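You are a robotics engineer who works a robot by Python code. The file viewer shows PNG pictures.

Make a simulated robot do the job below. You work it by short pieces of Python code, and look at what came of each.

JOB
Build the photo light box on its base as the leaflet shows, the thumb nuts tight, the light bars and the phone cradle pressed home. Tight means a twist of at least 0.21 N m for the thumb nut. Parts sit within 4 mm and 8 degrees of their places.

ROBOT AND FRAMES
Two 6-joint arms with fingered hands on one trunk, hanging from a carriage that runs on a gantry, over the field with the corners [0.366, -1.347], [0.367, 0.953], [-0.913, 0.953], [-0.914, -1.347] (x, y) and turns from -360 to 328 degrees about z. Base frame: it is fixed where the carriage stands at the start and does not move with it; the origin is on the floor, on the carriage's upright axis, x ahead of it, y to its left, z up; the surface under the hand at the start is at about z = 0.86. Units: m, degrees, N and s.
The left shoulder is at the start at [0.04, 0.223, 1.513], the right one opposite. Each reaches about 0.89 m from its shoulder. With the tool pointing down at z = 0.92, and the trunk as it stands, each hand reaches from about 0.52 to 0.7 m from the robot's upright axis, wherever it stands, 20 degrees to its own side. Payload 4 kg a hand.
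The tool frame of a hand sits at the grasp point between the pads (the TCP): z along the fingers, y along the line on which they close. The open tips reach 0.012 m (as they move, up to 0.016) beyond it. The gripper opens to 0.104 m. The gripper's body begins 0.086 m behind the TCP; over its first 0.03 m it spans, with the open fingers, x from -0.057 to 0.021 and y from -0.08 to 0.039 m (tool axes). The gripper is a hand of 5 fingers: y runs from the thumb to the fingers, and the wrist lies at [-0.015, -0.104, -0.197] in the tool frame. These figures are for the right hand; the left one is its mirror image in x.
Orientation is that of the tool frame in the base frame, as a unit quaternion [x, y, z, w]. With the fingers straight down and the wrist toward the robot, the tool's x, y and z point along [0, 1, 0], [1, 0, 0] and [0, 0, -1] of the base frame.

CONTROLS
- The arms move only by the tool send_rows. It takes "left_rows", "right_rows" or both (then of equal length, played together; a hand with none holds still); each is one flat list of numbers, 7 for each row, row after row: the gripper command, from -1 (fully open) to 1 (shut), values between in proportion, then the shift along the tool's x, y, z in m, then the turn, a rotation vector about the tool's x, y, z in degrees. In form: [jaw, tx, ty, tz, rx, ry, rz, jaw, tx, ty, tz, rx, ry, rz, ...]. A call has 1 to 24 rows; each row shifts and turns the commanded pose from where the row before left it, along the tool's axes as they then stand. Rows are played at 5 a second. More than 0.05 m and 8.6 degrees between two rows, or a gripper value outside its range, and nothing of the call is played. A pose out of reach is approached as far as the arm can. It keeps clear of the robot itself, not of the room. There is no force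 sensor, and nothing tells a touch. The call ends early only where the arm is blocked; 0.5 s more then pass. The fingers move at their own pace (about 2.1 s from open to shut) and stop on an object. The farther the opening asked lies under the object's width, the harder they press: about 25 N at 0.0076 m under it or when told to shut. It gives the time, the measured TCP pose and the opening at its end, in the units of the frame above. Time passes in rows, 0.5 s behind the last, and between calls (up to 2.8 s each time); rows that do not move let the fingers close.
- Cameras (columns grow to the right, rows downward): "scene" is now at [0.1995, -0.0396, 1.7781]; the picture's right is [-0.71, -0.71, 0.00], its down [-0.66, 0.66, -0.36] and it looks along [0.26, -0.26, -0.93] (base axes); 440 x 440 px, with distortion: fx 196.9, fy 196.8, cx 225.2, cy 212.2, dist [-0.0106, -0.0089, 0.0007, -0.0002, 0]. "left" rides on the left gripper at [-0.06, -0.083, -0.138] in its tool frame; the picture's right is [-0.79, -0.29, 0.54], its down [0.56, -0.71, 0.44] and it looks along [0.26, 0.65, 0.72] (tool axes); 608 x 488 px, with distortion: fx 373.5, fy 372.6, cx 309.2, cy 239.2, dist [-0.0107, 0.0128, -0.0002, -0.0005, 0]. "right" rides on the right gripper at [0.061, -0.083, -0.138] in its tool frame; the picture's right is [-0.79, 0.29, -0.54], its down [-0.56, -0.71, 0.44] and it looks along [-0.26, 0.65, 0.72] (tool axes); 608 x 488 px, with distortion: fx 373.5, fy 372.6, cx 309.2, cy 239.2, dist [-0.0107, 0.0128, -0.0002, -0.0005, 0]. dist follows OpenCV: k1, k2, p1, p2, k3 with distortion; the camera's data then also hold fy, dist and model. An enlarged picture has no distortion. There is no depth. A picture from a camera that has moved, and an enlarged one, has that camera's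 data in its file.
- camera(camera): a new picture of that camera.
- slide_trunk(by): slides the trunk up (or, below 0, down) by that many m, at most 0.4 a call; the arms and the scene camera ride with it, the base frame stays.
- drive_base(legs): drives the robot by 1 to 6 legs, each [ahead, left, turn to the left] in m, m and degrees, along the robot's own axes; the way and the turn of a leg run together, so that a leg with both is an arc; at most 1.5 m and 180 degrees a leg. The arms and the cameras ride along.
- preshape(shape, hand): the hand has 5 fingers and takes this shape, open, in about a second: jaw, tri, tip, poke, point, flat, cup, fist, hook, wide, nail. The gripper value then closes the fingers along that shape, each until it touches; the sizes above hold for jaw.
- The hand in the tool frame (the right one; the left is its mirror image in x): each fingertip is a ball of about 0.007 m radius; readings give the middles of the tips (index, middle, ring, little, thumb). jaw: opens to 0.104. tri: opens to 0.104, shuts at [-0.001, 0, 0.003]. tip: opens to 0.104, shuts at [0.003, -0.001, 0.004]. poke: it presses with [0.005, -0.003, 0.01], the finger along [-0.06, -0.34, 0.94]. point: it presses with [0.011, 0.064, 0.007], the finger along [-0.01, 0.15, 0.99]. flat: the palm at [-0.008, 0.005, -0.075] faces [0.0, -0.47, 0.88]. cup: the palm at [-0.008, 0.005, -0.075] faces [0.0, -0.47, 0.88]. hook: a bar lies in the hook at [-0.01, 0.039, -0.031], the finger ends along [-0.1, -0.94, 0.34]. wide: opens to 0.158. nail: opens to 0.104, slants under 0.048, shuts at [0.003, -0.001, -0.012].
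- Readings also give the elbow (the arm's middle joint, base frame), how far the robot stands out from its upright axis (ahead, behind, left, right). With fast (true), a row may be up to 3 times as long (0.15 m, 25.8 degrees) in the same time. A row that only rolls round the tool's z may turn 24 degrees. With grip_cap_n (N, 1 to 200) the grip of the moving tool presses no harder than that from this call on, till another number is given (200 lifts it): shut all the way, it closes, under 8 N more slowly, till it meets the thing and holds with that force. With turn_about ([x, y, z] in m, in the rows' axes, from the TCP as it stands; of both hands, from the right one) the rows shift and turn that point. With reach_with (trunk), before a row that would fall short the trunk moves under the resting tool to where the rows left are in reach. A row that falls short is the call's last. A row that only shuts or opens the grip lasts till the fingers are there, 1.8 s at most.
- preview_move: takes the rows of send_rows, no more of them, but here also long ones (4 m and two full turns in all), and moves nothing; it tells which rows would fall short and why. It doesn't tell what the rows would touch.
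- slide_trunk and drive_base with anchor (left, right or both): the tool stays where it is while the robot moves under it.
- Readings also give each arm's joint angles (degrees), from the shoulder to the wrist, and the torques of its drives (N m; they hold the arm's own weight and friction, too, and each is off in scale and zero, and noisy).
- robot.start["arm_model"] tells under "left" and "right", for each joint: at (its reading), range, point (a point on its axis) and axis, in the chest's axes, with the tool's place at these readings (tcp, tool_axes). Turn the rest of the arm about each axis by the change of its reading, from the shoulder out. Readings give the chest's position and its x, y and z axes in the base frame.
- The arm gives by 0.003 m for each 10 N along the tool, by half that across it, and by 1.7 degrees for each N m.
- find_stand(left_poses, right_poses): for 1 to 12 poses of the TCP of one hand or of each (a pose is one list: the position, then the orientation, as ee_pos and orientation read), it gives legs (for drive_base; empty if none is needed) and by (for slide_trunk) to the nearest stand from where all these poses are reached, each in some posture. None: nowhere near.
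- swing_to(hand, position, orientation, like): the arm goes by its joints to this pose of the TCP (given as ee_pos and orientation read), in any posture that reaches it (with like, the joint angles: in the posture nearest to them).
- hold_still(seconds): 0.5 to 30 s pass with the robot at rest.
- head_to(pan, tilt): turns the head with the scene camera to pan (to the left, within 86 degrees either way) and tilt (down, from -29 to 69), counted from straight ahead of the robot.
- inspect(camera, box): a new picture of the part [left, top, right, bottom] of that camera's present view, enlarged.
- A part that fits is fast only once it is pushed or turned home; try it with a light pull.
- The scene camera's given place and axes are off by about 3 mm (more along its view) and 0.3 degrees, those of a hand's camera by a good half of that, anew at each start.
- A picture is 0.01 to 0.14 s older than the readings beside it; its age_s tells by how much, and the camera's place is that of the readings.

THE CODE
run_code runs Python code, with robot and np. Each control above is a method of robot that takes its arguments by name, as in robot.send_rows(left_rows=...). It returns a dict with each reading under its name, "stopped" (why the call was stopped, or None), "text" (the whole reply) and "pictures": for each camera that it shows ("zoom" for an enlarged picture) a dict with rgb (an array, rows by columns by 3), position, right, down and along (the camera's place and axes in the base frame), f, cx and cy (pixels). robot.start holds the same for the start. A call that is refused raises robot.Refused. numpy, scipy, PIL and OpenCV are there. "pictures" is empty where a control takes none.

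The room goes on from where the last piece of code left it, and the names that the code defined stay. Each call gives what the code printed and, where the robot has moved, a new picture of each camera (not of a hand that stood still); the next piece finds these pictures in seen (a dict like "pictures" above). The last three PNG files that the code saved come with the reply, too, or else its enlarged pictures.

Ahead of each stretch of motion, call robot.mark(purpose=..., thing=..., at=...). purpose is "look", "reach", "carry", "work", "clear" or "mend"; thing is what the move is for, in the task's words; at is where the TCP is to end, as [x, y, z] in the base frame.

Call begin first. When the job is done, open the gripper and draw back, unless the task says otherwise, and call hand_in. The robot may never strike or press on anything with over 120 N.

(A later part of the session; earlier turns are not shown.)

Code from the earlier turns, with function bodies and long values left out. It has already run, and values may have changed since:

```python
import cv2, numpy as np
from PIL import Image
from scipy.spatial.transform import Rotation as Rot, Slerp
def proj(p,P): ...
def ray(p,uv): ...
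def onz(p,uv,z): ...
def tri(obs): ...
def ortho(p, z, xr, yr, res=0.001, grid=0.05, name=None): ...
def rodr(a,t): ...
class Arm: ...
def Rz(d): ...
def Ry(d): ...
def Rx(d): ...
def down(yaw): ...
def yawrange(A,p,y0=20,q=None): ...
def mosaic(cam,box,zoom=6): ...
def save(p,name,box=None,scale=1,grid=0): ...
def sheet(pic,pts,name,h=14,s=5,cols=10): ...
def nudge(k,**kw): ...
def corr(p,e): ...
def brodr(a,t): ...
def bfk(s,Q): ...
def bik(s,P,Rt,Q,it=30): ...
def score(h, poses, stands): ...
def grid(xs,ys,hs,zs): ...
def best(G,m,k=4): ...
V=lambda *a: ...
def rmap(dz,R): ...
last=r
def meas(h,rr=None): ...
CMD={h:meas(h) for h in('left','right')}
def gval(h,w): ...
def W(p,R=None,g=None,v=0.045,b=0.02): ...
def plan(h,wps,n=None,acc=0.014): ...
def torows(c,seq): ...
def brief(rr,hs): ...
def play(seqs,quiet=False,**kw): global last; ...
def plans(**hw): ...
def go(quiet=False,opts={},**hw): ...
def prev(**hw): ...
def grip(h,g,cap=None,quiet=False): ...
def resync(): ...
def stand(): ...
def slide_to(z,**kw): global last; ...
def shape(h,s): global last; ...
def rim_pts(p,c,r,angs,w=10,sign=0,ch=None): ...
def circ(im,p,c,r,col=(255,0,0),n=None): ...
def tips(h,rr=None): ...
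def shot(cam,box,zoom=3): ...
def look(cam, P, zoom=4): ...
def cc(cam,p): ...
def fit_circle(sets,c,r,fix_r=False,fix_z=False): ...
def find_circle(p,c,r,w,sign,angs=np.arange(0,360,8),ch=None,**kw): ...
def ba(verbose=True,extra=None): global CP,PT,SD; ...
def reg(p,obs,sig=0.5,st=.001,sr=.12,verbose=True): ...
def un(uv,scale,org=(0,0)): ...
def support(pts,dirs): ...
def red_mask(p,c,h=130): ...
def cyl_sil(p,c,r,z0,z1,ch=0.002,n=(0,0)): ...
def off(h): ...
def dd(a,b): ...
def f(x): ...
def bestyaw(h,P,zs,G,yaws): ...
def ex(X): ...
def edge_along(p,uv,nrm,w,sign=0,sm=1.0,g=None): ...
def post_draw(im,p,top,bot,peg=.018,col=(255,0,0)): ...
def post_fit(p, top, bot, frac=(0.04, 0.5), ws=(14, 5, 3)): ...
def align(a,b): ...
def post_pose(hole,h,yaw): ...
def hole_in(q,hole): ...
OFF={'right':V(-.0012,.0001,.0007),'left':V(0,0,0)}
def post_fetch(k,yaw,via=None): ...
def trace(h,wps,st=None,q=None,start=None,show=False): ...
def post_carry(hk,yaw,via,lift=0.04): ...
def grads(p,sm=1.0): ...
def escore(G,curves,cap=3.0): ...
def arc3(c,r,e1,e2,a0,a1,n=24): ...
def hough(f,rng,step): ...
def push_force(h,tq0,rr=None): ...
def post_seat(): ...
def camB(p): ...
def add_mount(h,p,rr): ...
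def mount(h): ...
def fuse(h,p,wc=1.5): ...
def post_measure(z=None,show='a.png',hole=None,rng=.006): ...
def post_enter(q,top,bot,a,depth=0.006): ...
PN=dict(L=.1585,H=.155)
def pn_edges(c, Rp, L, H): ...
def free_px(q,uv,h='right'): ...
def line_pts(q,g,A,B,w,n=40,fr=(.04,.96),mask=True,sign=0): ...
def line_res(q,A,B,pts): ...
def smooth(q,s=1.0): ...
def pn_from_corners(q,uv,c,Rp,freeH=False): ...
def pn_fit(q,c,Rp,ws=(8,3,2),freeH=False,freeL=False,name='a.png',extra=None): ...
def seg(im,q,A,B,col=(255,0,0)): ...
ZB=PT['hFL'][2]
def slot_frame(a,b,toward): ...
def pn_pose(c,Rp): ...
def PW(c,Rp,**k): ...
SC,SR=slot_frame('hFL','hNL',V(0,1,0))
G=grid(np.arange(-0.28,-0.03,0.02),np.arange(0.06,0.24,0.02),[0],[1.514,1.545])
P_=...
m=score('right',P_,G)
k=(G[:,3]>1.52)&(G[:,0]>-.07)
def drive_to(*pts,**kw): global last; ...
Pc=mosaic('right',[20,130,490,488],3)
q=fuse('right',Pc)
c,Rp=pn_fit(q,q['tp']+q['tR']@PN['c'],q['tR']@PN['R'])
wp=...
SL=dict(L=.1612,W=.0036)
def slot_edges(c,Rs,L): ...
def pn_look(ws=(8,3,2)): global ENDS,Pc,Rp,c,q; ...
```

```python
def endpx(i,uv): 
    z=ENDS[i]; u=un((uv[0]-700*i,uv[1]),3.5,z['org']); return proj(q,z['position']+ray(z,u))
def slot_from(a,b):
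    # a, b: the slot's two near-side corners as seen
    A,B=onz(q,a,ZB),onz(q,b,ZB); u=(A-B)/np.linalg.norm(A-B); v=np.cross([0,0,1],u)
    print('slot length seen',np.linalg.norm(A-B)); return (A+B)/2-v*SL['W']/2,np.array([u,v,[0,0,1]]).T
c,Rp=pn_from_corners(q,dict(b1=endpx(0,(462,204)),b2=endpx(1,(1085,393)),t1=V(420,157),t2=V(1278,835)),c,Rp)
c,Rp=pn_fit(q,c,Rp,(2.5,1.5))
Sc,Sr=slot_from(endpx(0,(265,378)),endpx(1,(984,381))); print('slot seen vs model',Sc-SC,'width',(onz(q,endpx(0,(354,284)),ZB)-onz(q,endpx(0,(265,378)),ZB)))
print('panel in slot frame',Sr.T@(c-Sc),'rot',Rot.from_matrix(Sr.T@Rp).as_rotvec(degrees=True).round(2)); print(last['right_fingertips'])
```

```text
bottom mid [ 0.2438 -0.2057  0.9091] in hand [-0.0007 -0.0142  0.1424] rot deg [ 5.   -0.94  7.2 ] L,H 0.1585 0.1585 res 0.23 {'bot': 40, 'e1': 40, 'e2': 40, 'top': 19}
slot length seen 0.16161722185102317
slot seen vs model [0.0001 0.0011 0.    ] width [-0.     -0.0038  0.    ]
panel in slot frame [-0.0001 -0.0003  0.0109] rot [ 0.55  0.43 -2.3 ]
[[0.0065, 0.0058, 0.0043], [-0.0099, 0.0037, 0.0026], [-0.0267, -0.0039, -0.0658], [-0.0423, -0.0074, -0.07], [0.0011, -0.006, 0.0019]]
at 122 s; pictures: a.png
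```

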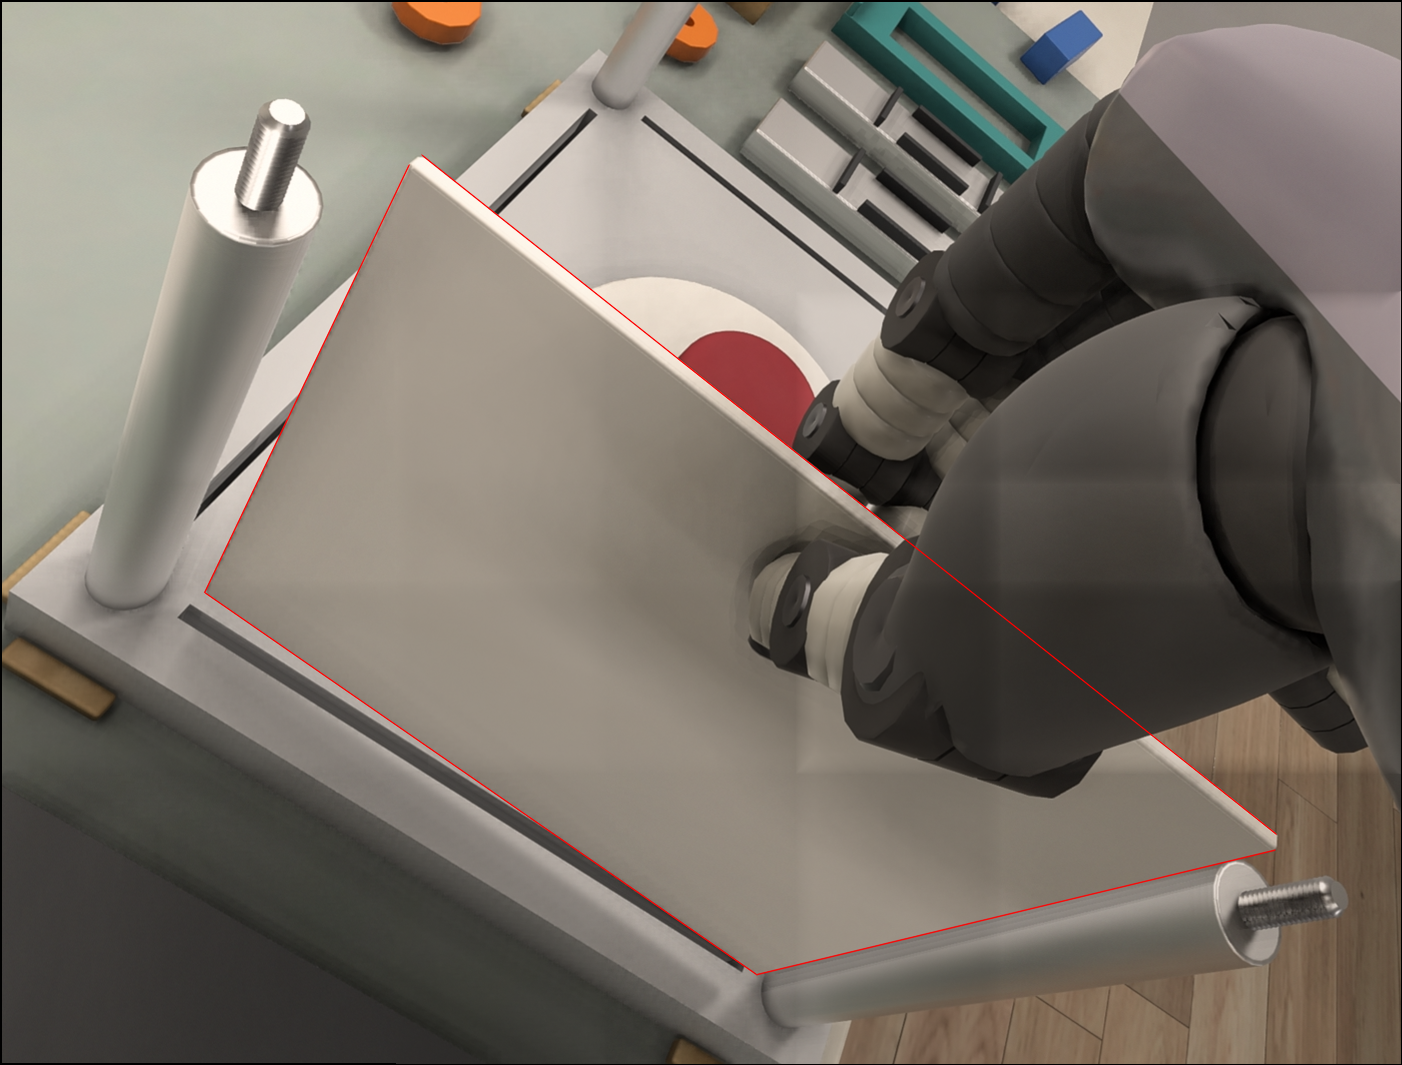

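```python
def obj_move(h,q,c,Rp,c2,R2):
    dR=R2@Rp.T; tp=q['tp']; d=c2+dR@(tp-c)-tp
    return CMD[h][0]+d,dR@CMD[h][1]
SL.update(L=.1616,W=.0038)
Sc,Sr=slot_from(endpx(0,(265,378)),endpx(1,(984,381)))
p,R=obj_move('right',q,c,Rp,Sc+V(0,0,.0025),Sr)
go(right=[W(p+V(0,0,.003),R,v=.006,b=.001),W(p,v=.004)])
pn_look((4,2,1.5)); print(last['right_fingertips'])
```

```text
slot length seen 0.16161722185102317
["right joints allow a turn about the tool's z of: [50.0, -190.0]"]
right t 123.1 p [ 0.2434 -0.2072  1.0435] err mm [ 0.7 -0.8  0.8] deg [0.1 0.3 0. ] open 0.0002 q [12.9, 0.7, 0.0, 83.6, -40.8, -89.5, 80.6] tq [8.87, 1.66, -0.34, 6.85, -1.49, 0.45, 0.14]
bottom mid [ 0.2436 -0.2053  0.9001] in hand [-0.0006 -0.0141  0.1424] rot deg [ 4.97 -0.86  7.26] L,H 0.1585 0.1585 res 0.22 {'bot': 40, 'e1': 40, 'e2': 40, 'top': 19}
panel in slot frame [-0.0003  0.0012  0.002 ] rot [-0.06 -0.02 -0.14]
[[0.0065, 0.0058, 0.0043], [-0.0099, 0.0037, 0.0026], [-0.0267, -0.0039, -0.0658], [-0.0423, -0.0074, -0.07], [0.0011, -0.006, 0.0019]]
at 123 s; pictures: scene, right, a.png, b.png
```

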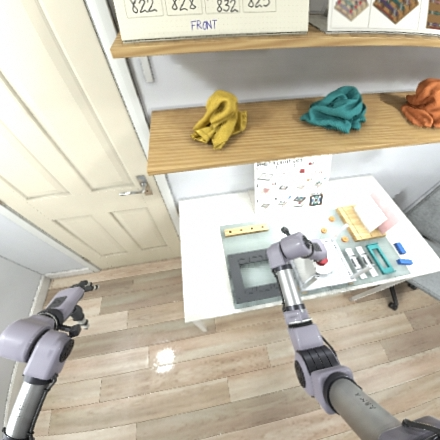

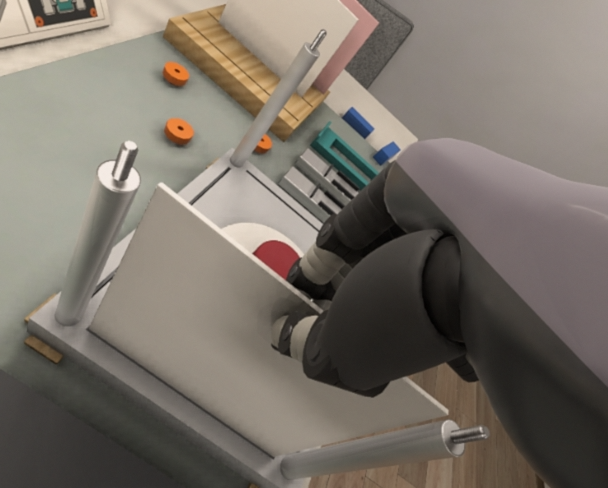

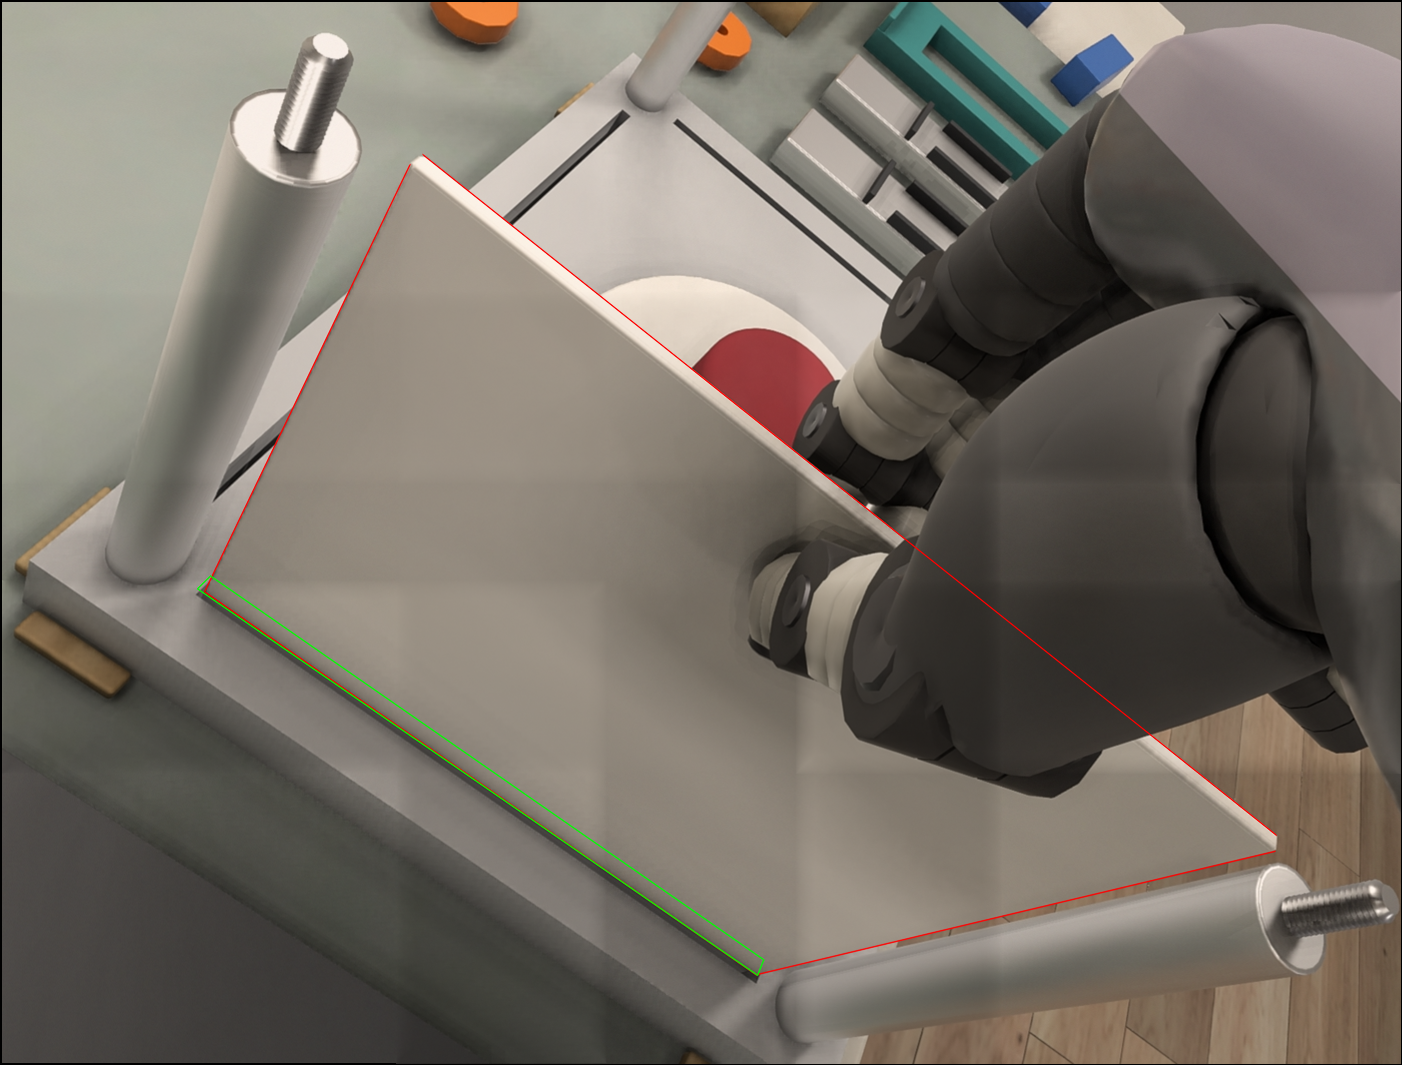

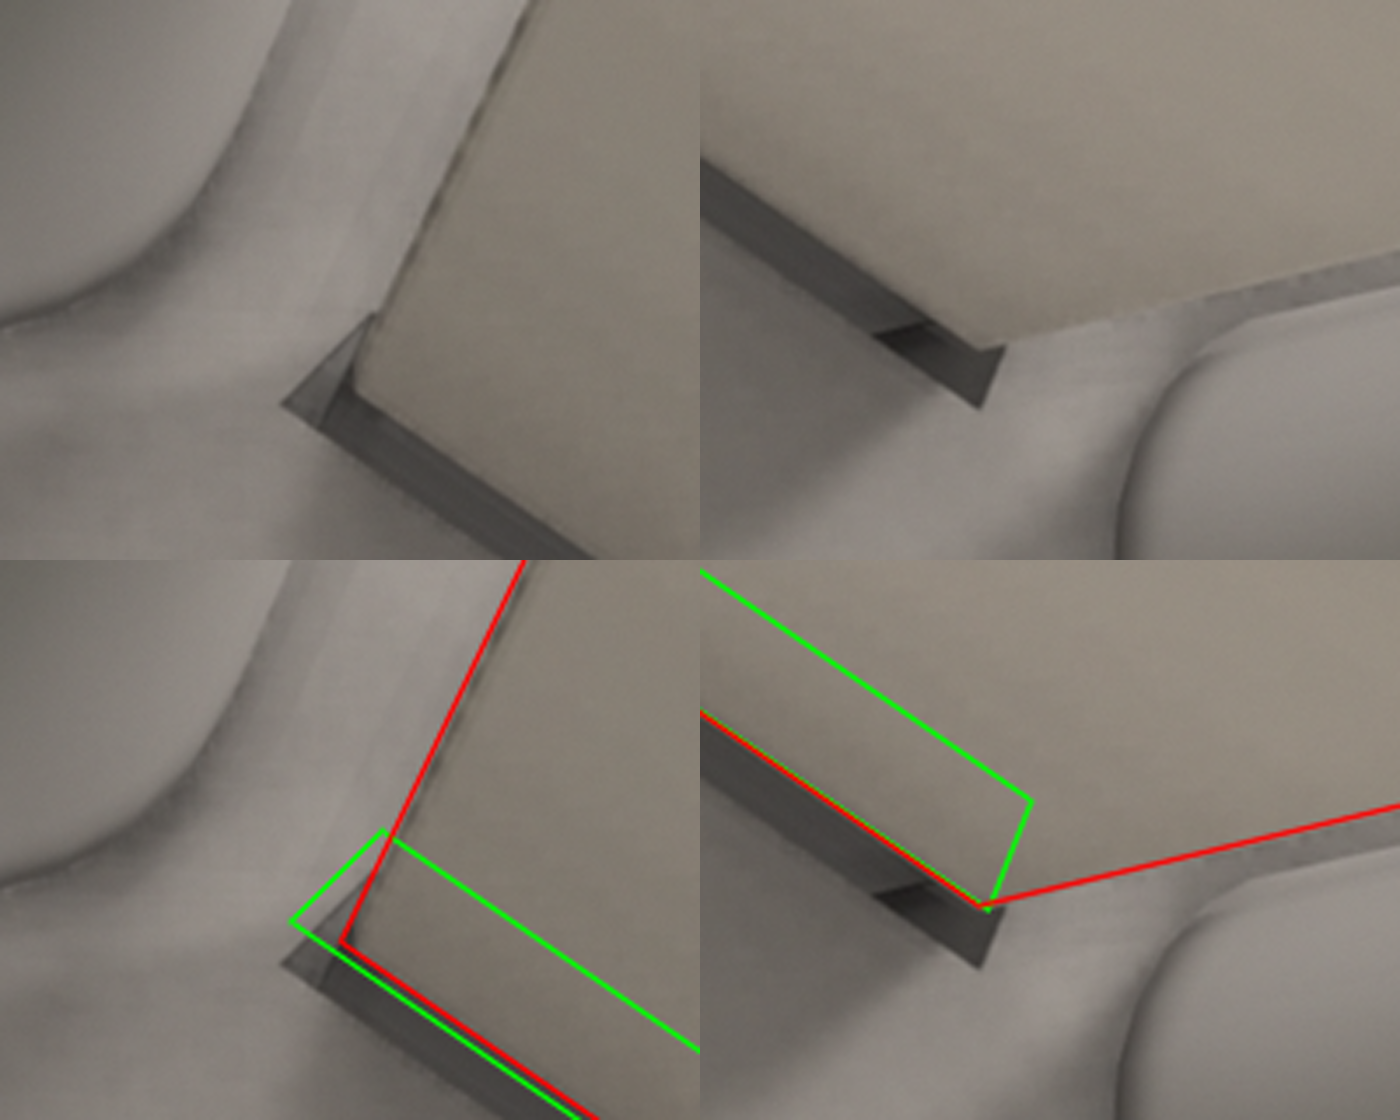

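```python
def pn_align(sa,sb,pa,pb):
    global Sc,Sr
    Sc,Sr=slot_from(endpx(0,sa),endpx(1,sb)); E=pn_edges(c,Rp,PN['L'],PN['H'])['bot']
    A=Sr.T@(onz(q,endpx(0,pa),E[1][2])-Sc); B=Sr.T@(onz(q,endpx(1,pb),E[0][2])-Sc)
    print('panel corners in the slot frame mm',A*1000,B*1000)
    mid=(A+B)/2-V(0,.00135,0); yaw=np.degrees(np.arctan2(A[1]-B[1],A[0]-B[0])); pit=np.degrees(np.arctan2(A[2]-B[2],A[0]-B[0])); print('off mm',mid*1000,'yaw',round(yaw,2),'pitch',round(pit,2))
    return obj_move('right',q,Sc+Sr@mid,Sr@Rz(yaw)@Ry(-pit),Sc,Sr)
Pin,R=pn_align((281,403),(980,409),(351,389),(976,350))
tq0=np.array(last['right_joint torques'])
go(right=[W(Pin+V(0,0,.0018),R,v=.002,b=.0003),W(Pin-V(0,0,.003),v=.002)]); print('N',round(push_force('right',tq0),1))
pn_look((4,2,1.5))
```

```text
slot length seen 0.16142880931330794
panel corners in the slot frame mm [79.2395  1.0993  2.0399] [-78.8441   1.0911   1.9802]
off mm [ 0.1977 -0.2548  2.0101] yaw 0.0 pitch 0.02
["right joints allow a turn about the tool's z of: [50.0, -190.0]"]
right t 124.0 p [ 0.2458 -0.2075  1.0376] err mm [ 3.2 -1.3 -0.1] deg [0.1 0.3 0. ] open 0.0002 q [12.7, 0.5, 0.0, 82.8, -41.0, -88.9, 81.3] tq [8.75, 0.97, -0.2, 7.25, -1.57, 0.39, 0.05]
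N -0.2
bottom mid [ 0.2443 -0.2057  0.8944] in hand [-0.001  -0.0135  0.1424] rot deg [ 4.77 -1.09  7.18] L,H 0.1585 0.1585 res 0.36 {'bot': 40, 'e1': 40, 'e2': 40, 'top': 19}
panel in slot frame [ 0.0005  0.0008 -0.0037] rot [-0.24  0.22 -0.1 ]
at 124 s; pictures: scene, right, a.png, b.png
```

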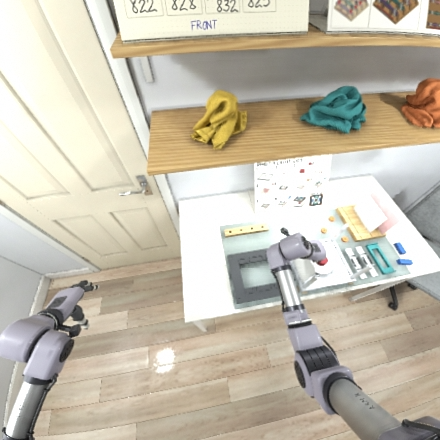

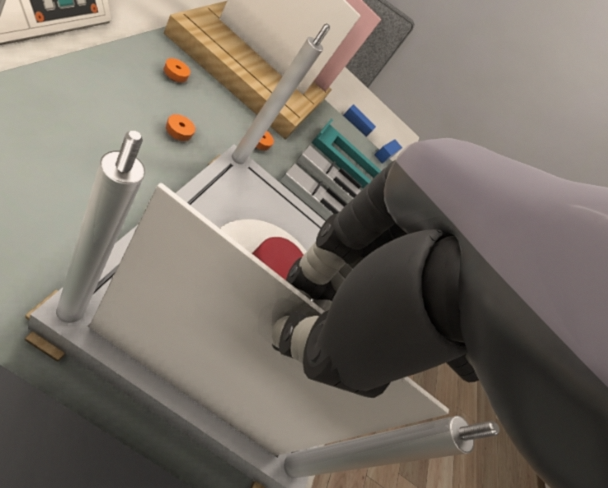

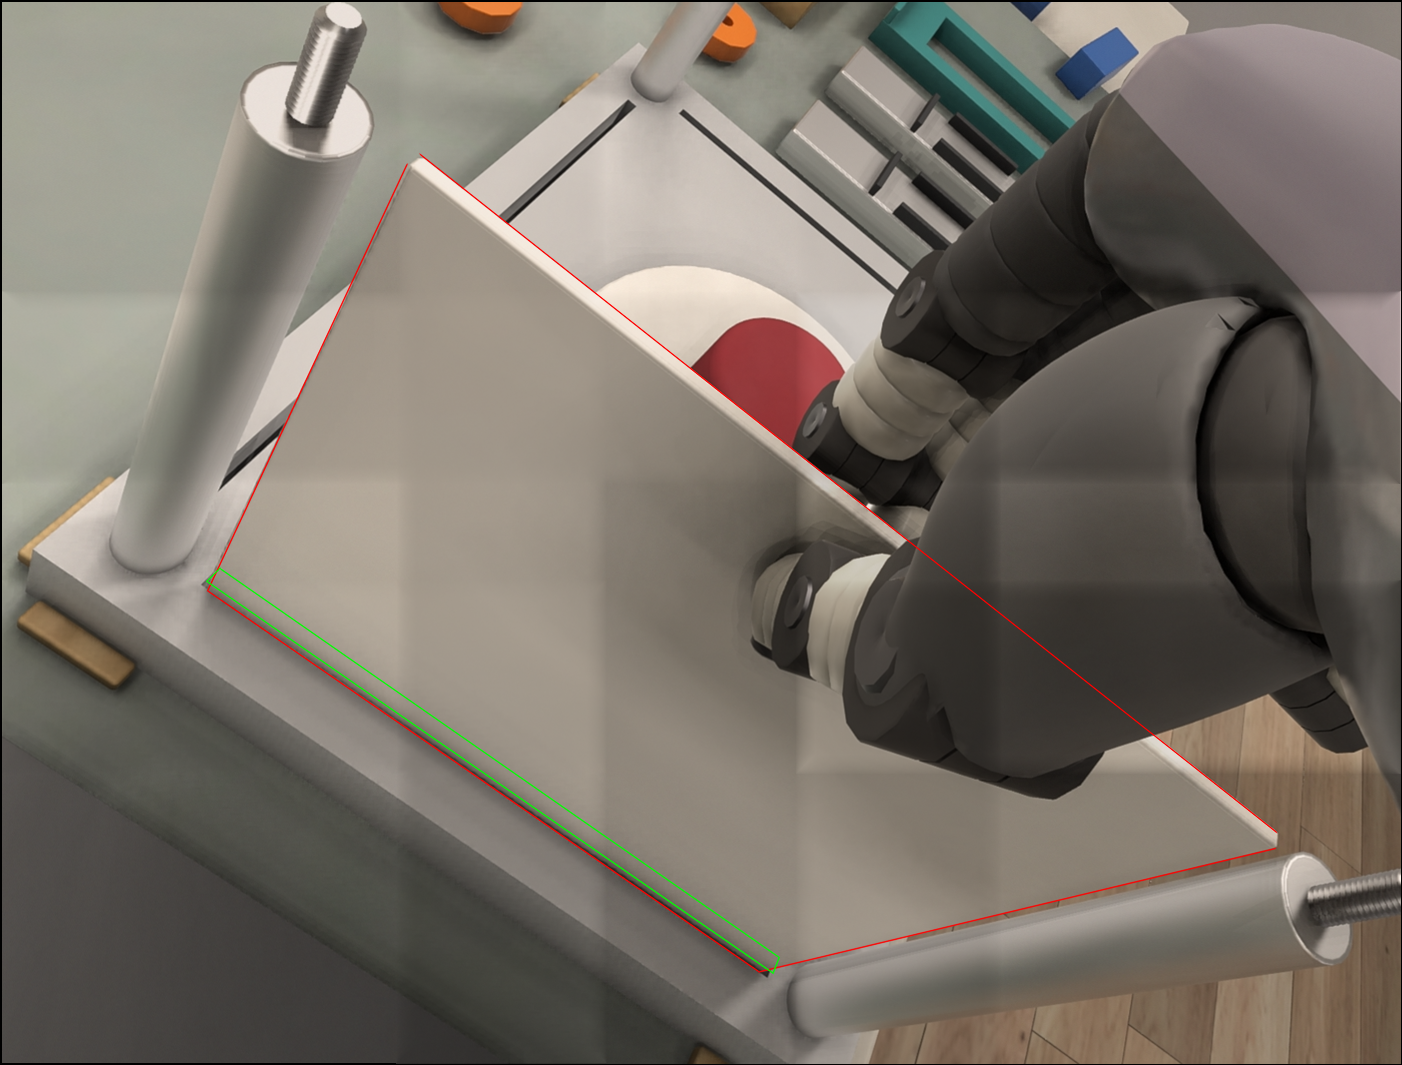

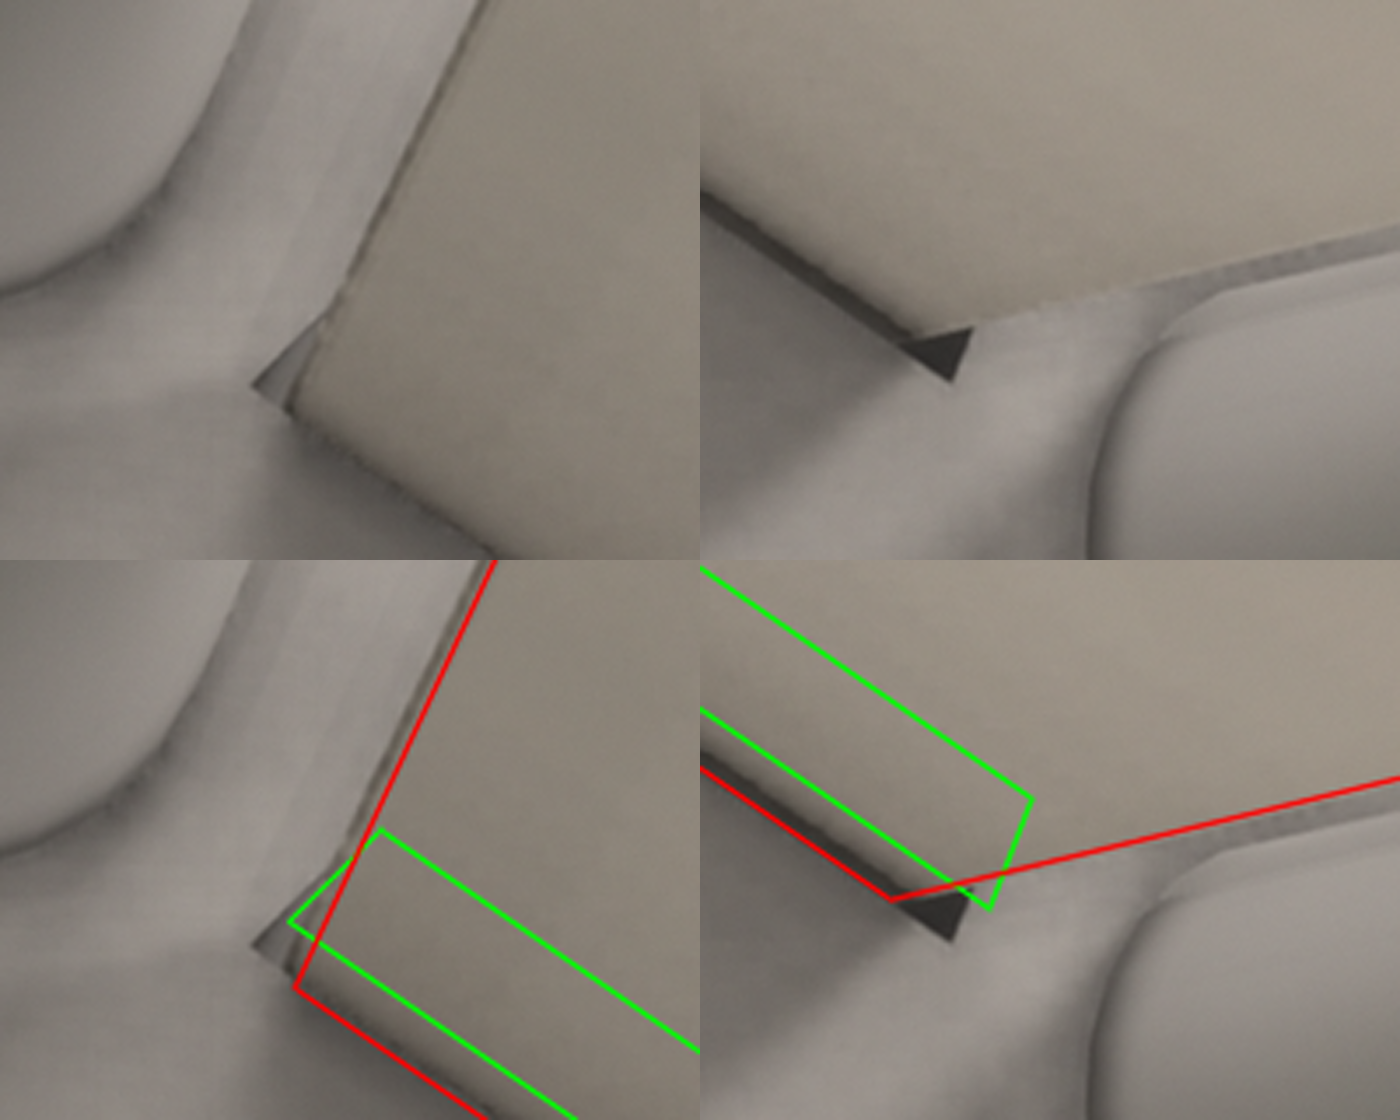

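```python
go(right=[W(Pin-V(0,0,.012),v=.004)]); print('N',round(push_force('right',tq0),1))
Pc=mosaic('right',[20,0,520,488],3); q=fuse('right',Pc); g=smooth(q)
c=q['tp']+q['tR']@PN['c']; Rp=q['tR']@PN['R']; im=q['rgb'].copy()
for A,B in pn_edges(c,Rp,PN['L'],PN['H']).values(): seg(im,q,A,B)
for k in('hFL','hNL'): circ(im,q,V(*PT[k][:2],ZB+.1495),.008,(0,0,255),(0,0,1))
save(im,'a.png',scale=.8); print('bottom',c,'top',c[2]+PN['H'])
```

```text
["right joints allow a turn about the tool's z of: [60.0, -200.0]"]
right t 125.0 p [ 0.2454 -0.2068  1.0287] err mm [ 2.8 -0.6  0. ] deg [0.1 0.3 0. ] open 0.0002 q [12.6, 0.5, 0.0, 81.3, -41.1, -87.6, 82.3] tq [9.86, 1.13, -0.68, 7.3, -1.48, 0.37, 0.05]
N -0.4
bottom [ 0.2439 -0.2054  0.8855] top 1.0440705501258989
at 125 s; pictures: scene, right, a.png
```

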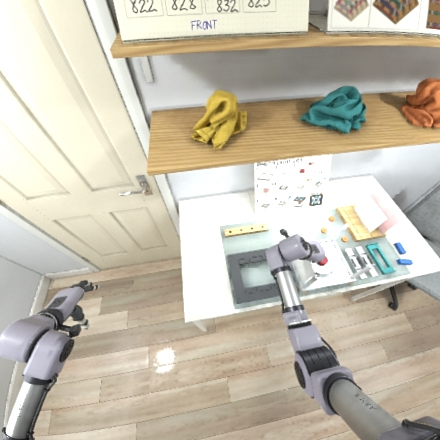

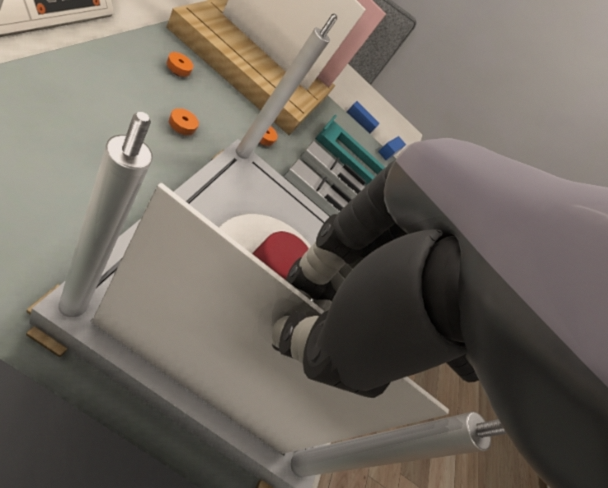

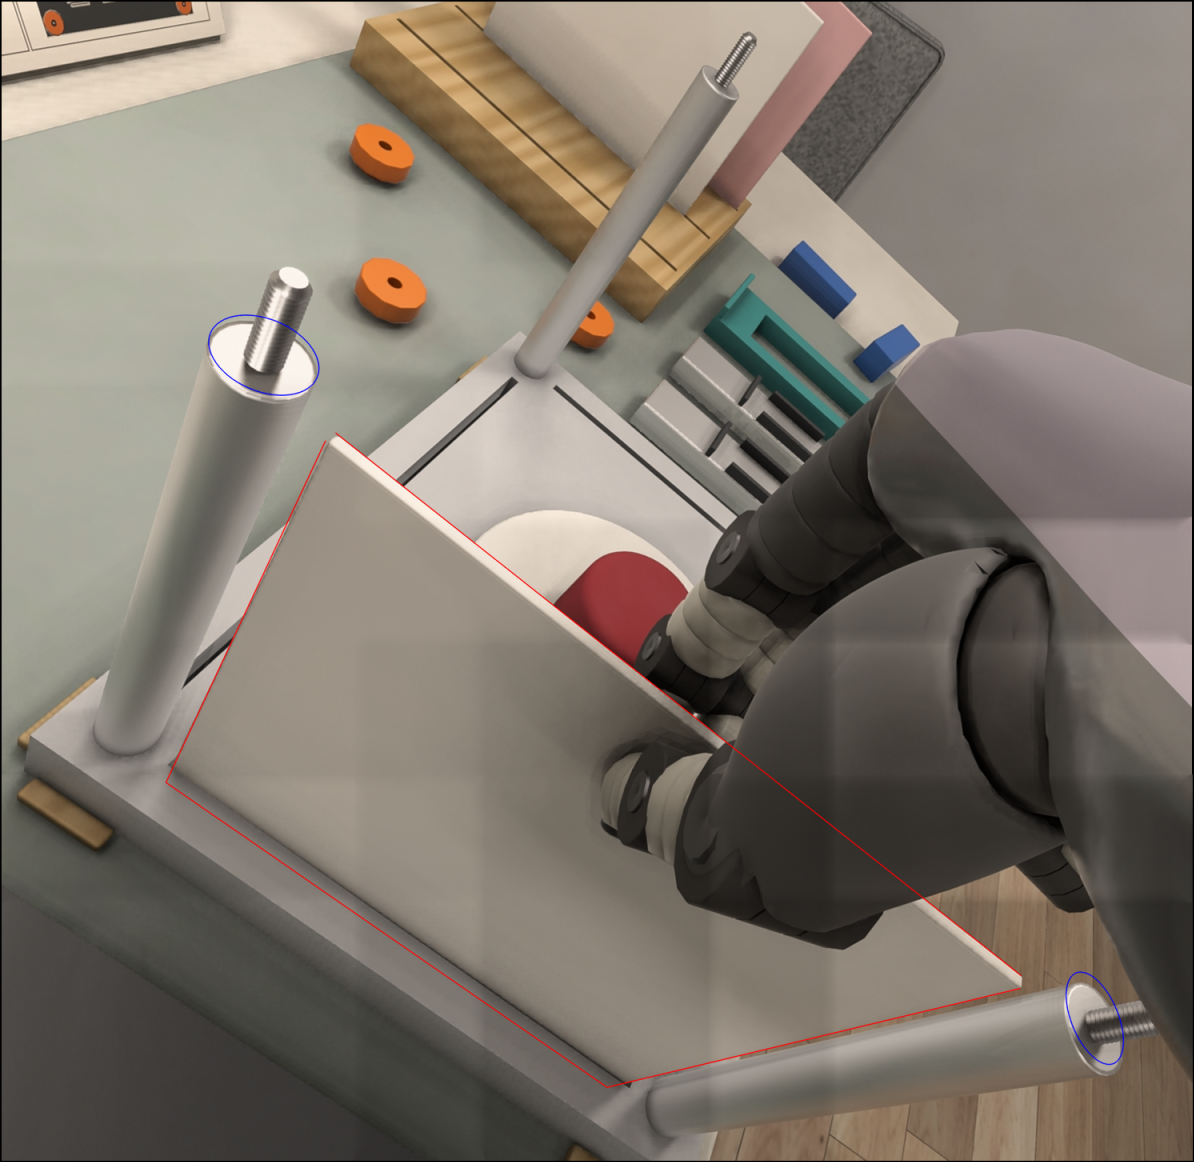

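```python
go(right=[W(Pin-V(0,0,.016),v=.003)]); print('N',round(push_force('right',tq0),1))
```

```text
["right joints allow a turn about the tool's z of: [60.0, -200.0]"]
right t 125.6 p [ 0.246  -0.2078  1.028 ] err mm [ 3.4 -1.6  3.3] deg [-0.1  0.   0. ] open 0.0002 q [12.6, 0.6, 0.0, 81.0, -41.2, -87.4, 82.6] tq [7.84, 0.81, -0.35, 5.17, -0.47, 0.64, -0.02]
N 5.0
at 126 s; pictures: scene
```

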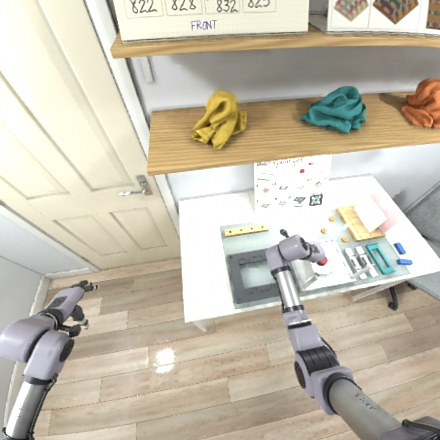

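```python
robot.mark(purpose='clear',thing='white panel',at=[0.244,-0.21,1.09])
grip('right',gval('right',.028),quiet=True)
PNT=dict(c=PN['c'].copy(),R=PN['R'].copy())
SCr,SRr=slot_frame('hFR','hNR',V(0,1,0)); SCb,SRb=slot_frame('hFL','hFR',V(-1,0,0)); R=down(-90)
G=grid(np.arange(-0.14,0.03,0.02),np.arange(-0.14,0.06,0.03),[0],[1.514])
m1=score('right',[(V(.4245,-.6515,1.019),R),(V(.4245,-.6515,1.09),R),(V(.4245,-.6515,1.06),R),pn_pose((.26,-.56,.918),SRr),pn_pose((.244,-.47,.915),SRr),pn_pose(SCr-V(0,0,.014),SRr)],G)
m2=score('right',[(V(.4245,-.711,1.019),R),(V(.4245,-.711,1.09),R),(V(.4245,-.711,1.06),R),pn_pose((.45,-.58,.918),SRr),pn_pose((.45,-.40,.918),SRb),pn_pose((.38,-.322,.918),SRb),pn_pose(SCb+V(0,0,.01),SRb),pn_pose(SCb-V(0,0,.014),SRb)],G)
print(best(G,m1),best(G,m2),best(G,np.minimum(m1,m2)),sep='\n')
```

```text
[([-0.06, -0.05, 0.0, 1.514], 1.35), ([-0.08, -0.05, 0.0, 1.514], 1.33), ([-0.04, -0.05, 0.0, 1.514], 1.32), ([-0.06, -0.02, 0.0, 1.514], 1.31)]
[([-0.06, -0.08, 0.0, 1.514], 1.33), ([-0.08, -0.08, 0.0, 1.514], 1.24), ([-0.06, -0.05, 0.0, 1.514], 1.21), ([-0.04, -0.05, 0.0, 1.514], 1.16)]
[([-0.06, -0.05, 0.0, 1.514], 1.21), ([-0.04, -0.05, 0.0, 1.514], 1.16), ([-0.04, -0.02, 0.0, 1.514], 1.14), ([-0.08, -0.08, 0.0, 1.514], 1.11)]
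at 127 s; pictures: scene, right
```

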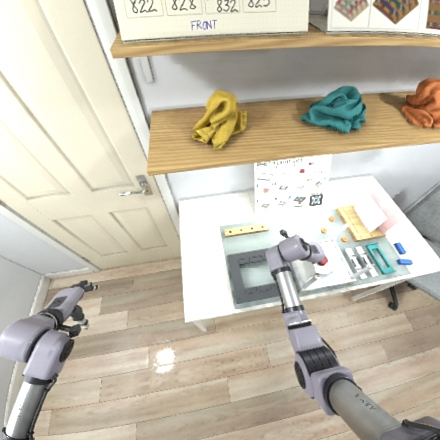

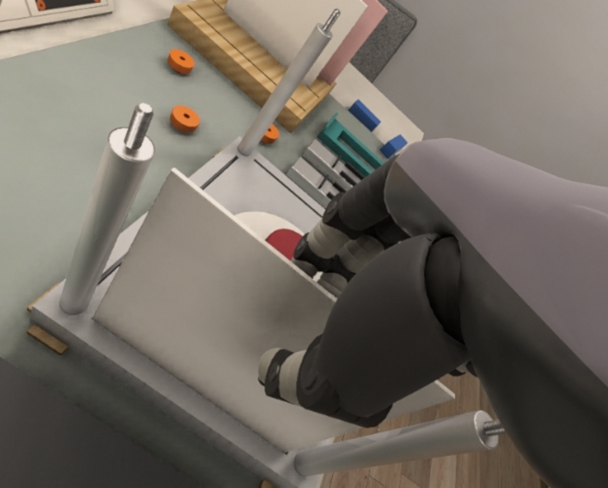

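```python
Pc=mosaic('right',[20,100,520,488],3); q=fuse('right',Pc); save(Pc,'a.png',grid=100)
raw=seen['right']
for uv in((176,169),(455,391)): print(onz(q,proj(Pc,raw['position']+ray(raw,V(*uv))),1.043))
print(tips('right'))
```

```text
[ 0.3228 -0.2134  1.043 ]
[ 0.1647 -0.2145  1.043 ]
[[ 0.2539 -0.2274  1.023 ]
 [ 0.2367 -0.2297  1.0238]
 [ 0.2172 -0.1986  1.0796]
 [ 0.1996 -0.1978  1.0861]
 [ 0.2411 -0.1857  1.021 ]]
at 127 s; pictures: a.png
```

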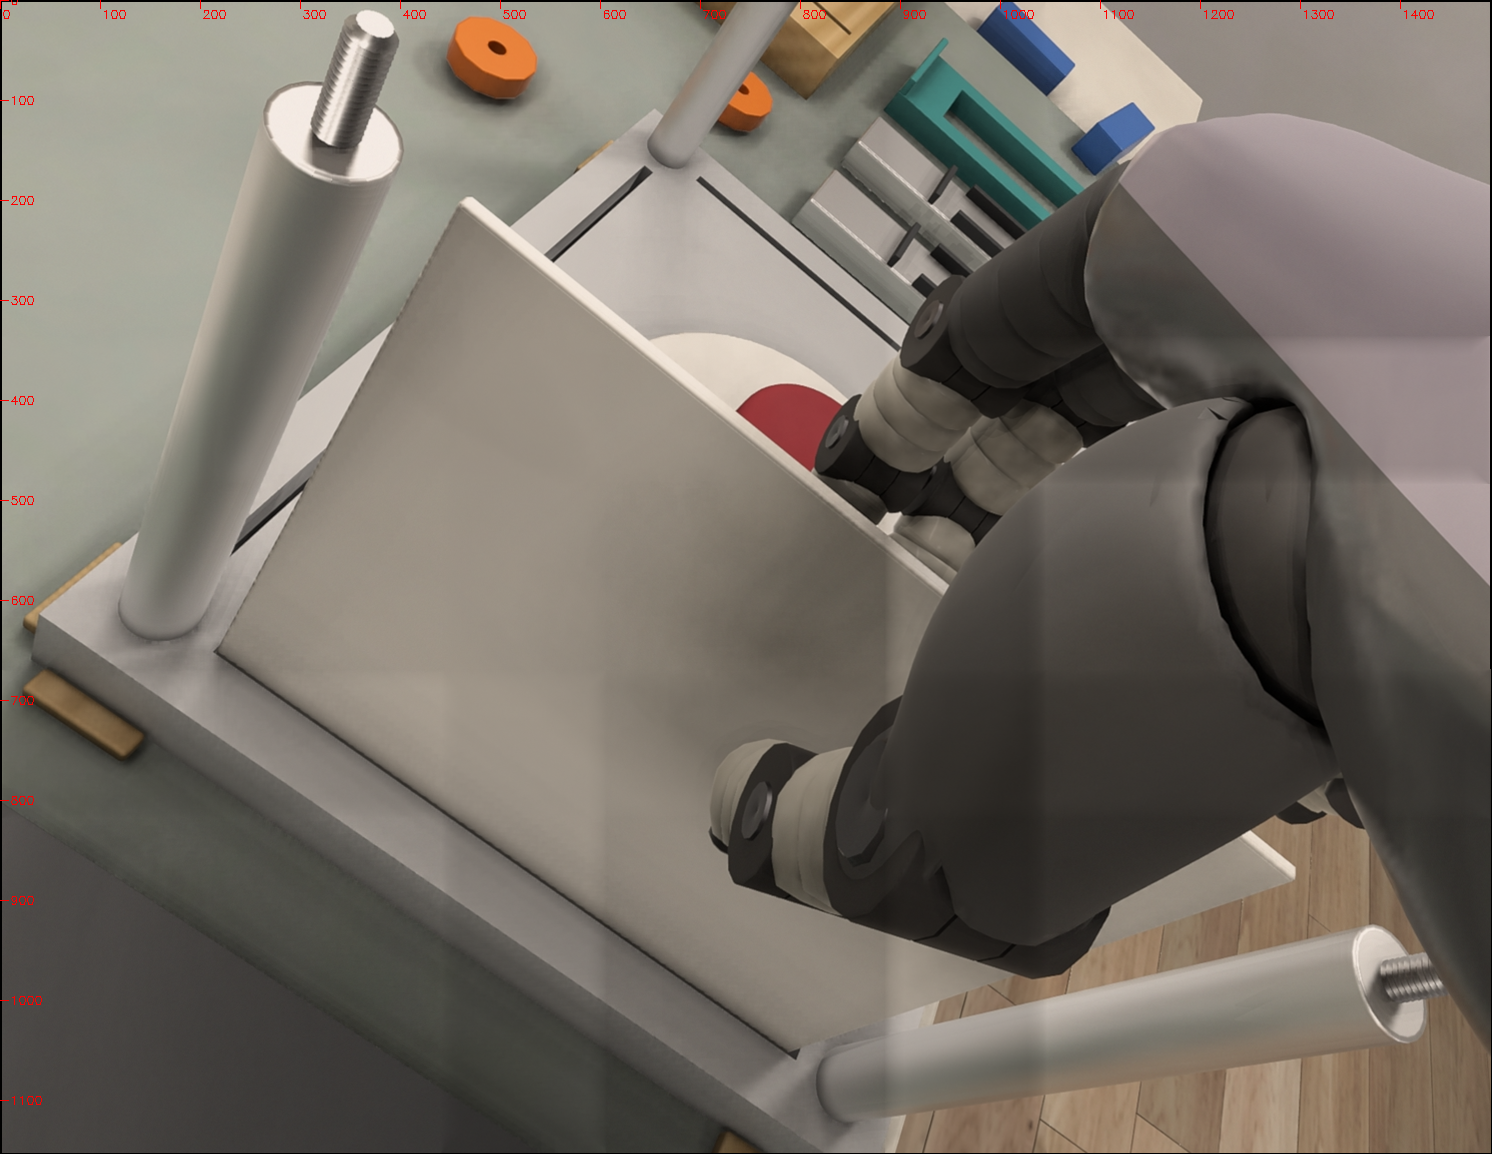

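```python
robot.mark(purpose='work',thing='white panel',at=[0.245,-0.2066,1.03])
t=V(CMD['right'][0][0],-.2056,1.030)
go(right=[W(t,down(-90),g=gval('right',.02),v=.02)],quiet=True)
play({'right':[(t,down(-90),gval('right',w)) for w in(.016,.013,.010,.0065,.0065,.0065)]}); print(tips('right'))
def top_edge(uvs,z=1.043):
    raw=robot.camera(camera='right')['pictures']['right']; q=fuse('right',raw); return np.array([onz(q,uv,z) for uv in uvs])
Pc=mosaic('right',[20,100,520,488],3); q=fuse('right',Pc); im=Pc['rgb'].copy()
for A,B in pn_edges(SC+V(0,.0012,-.0135),SR,PN['L'],PN['H']).values(): seg(im,q,A,B)
save(im,'a.png',grid=100)
```

```text
["right joints allow a turn about the tool's z of: [50.0, -200.0]"]
right t 130.5 p [ 0.2446 -0.2077  1.03  ] err mm [ 2.  -2.1  0. ] deg [-0.2 -0.   0.5] open 0.0074 q [15.6, 1.8, 0.0, 79.8, -35.5, -93.9, 86.1] tq [9.52, 1.63, -0.31, 6.74, -1.35, 0.16, 0.03]
[[ 0.2517 -0.219   1.0259]
 [ 0.2344 -0.2188  1.0254]
 [ 0.2181 -0.2012  1.0851]
 [ 0.2021 -0.1977  1.0927]
 [ 0.2447 -0.1969  1.0268]]
at 131 s; pictures: scene, right, a.png
```

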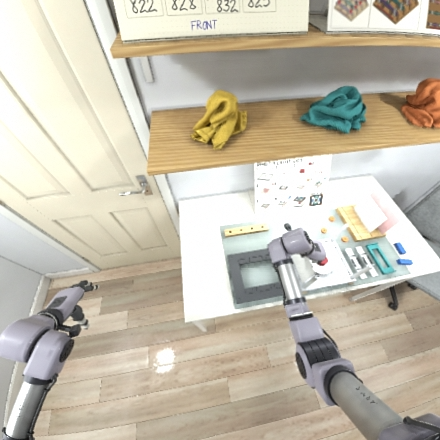

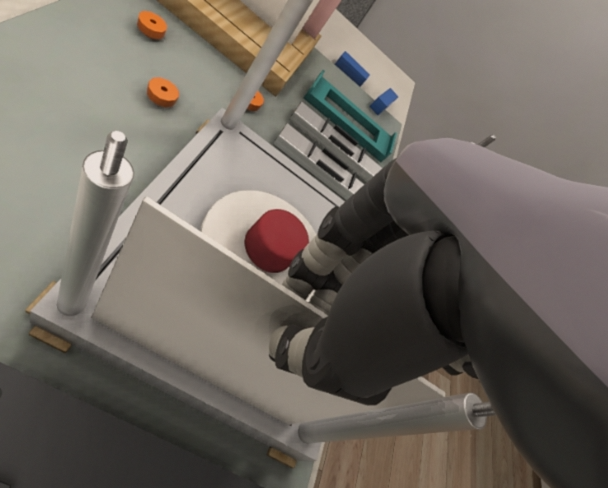

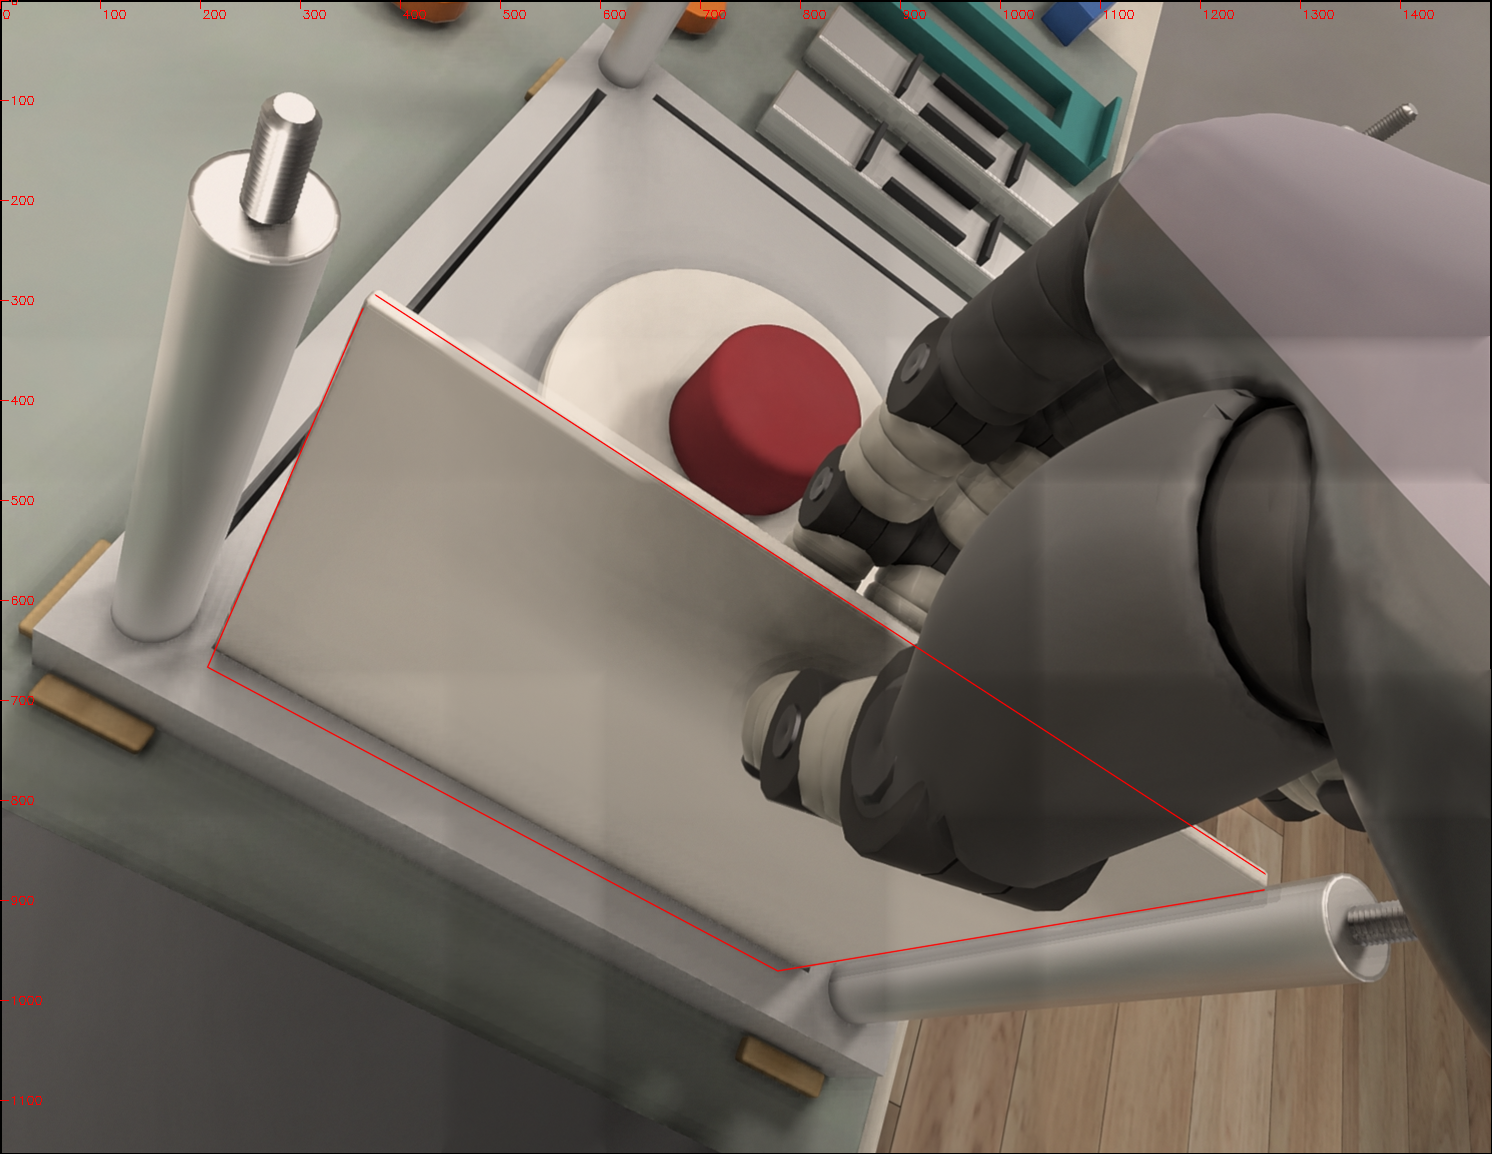

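```python
robot.mark(purpose='clear',thing='white panel',at=[0.244,-0.207,1.09])
grip('right',gval('right',.03),quiet=True)
robot.mark(purpose='reach',thing='white panel',at=[0.4245,-0.6515,1.019])
p=CMD['right'][0]; s0=stand(); d=V(-0.06-s0[0],-0.05-s0[1],0)
wp=[W(p+V(0,0,.06),b=.02),W(V(.4245,-.6515,1.095)-d,down(-90))]; print(trace('right',wp)); go(right=wp)
drive_to((-0.06,-0.05))
M12=mosaic('scene',[170,225,400,375]); zs=cc('scene',M12); im=M12['rgb'].copy()
for A,B in pn_edges(SC+V(0,0,-.0135),SR,PN['L'],PN['H']).values(): seg(im,zs,A,B)
save(im,'a.png',box=(400,100,1100,800),scale=1.6)
R12=mosaic('right',[0,100,440,488],3); q=fuse('right',R12); im=R12['rgb'].copy()
for A,B in pn_edges(V(.4235,-.6515,.8752),SR,PN['L'],PN['H']).values(): seg(im,q,A,B)
save(im,'b.png',scale=.8)
```

```text
{'n': 10, 'minm': np.float64(0.84), 'endm': np.float64(1.61), 'maxdq': np.float64(6.0), 'q': array([ 21.,  29.,  74.,  -9., -91.,  79.])}
["right joints allow a turn about the tool's z of: [60.0, -150.0]"]
right t 134.7 p [ 0.2484 -0.4153  1.0957] err mm [2.2 0.8 0.7] deg [-0.2 -0.  -0.1] open 0.0298 q [21.8, 28.9, 0.0, 73.3, -9.9, -90.7, 79.4] tq [9.93, 6.94, -0.16, 6.33, -1.37, 0.18, 0.05]
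stand [-0.0586 -0.0491 -0.1891  1.5126]
left [0.3574 0.3488 1.1   ]
right [ 0.4269 -0.6522  1.0952]
at 137 s; pictures: scene, right, left, a.png, b.png
```

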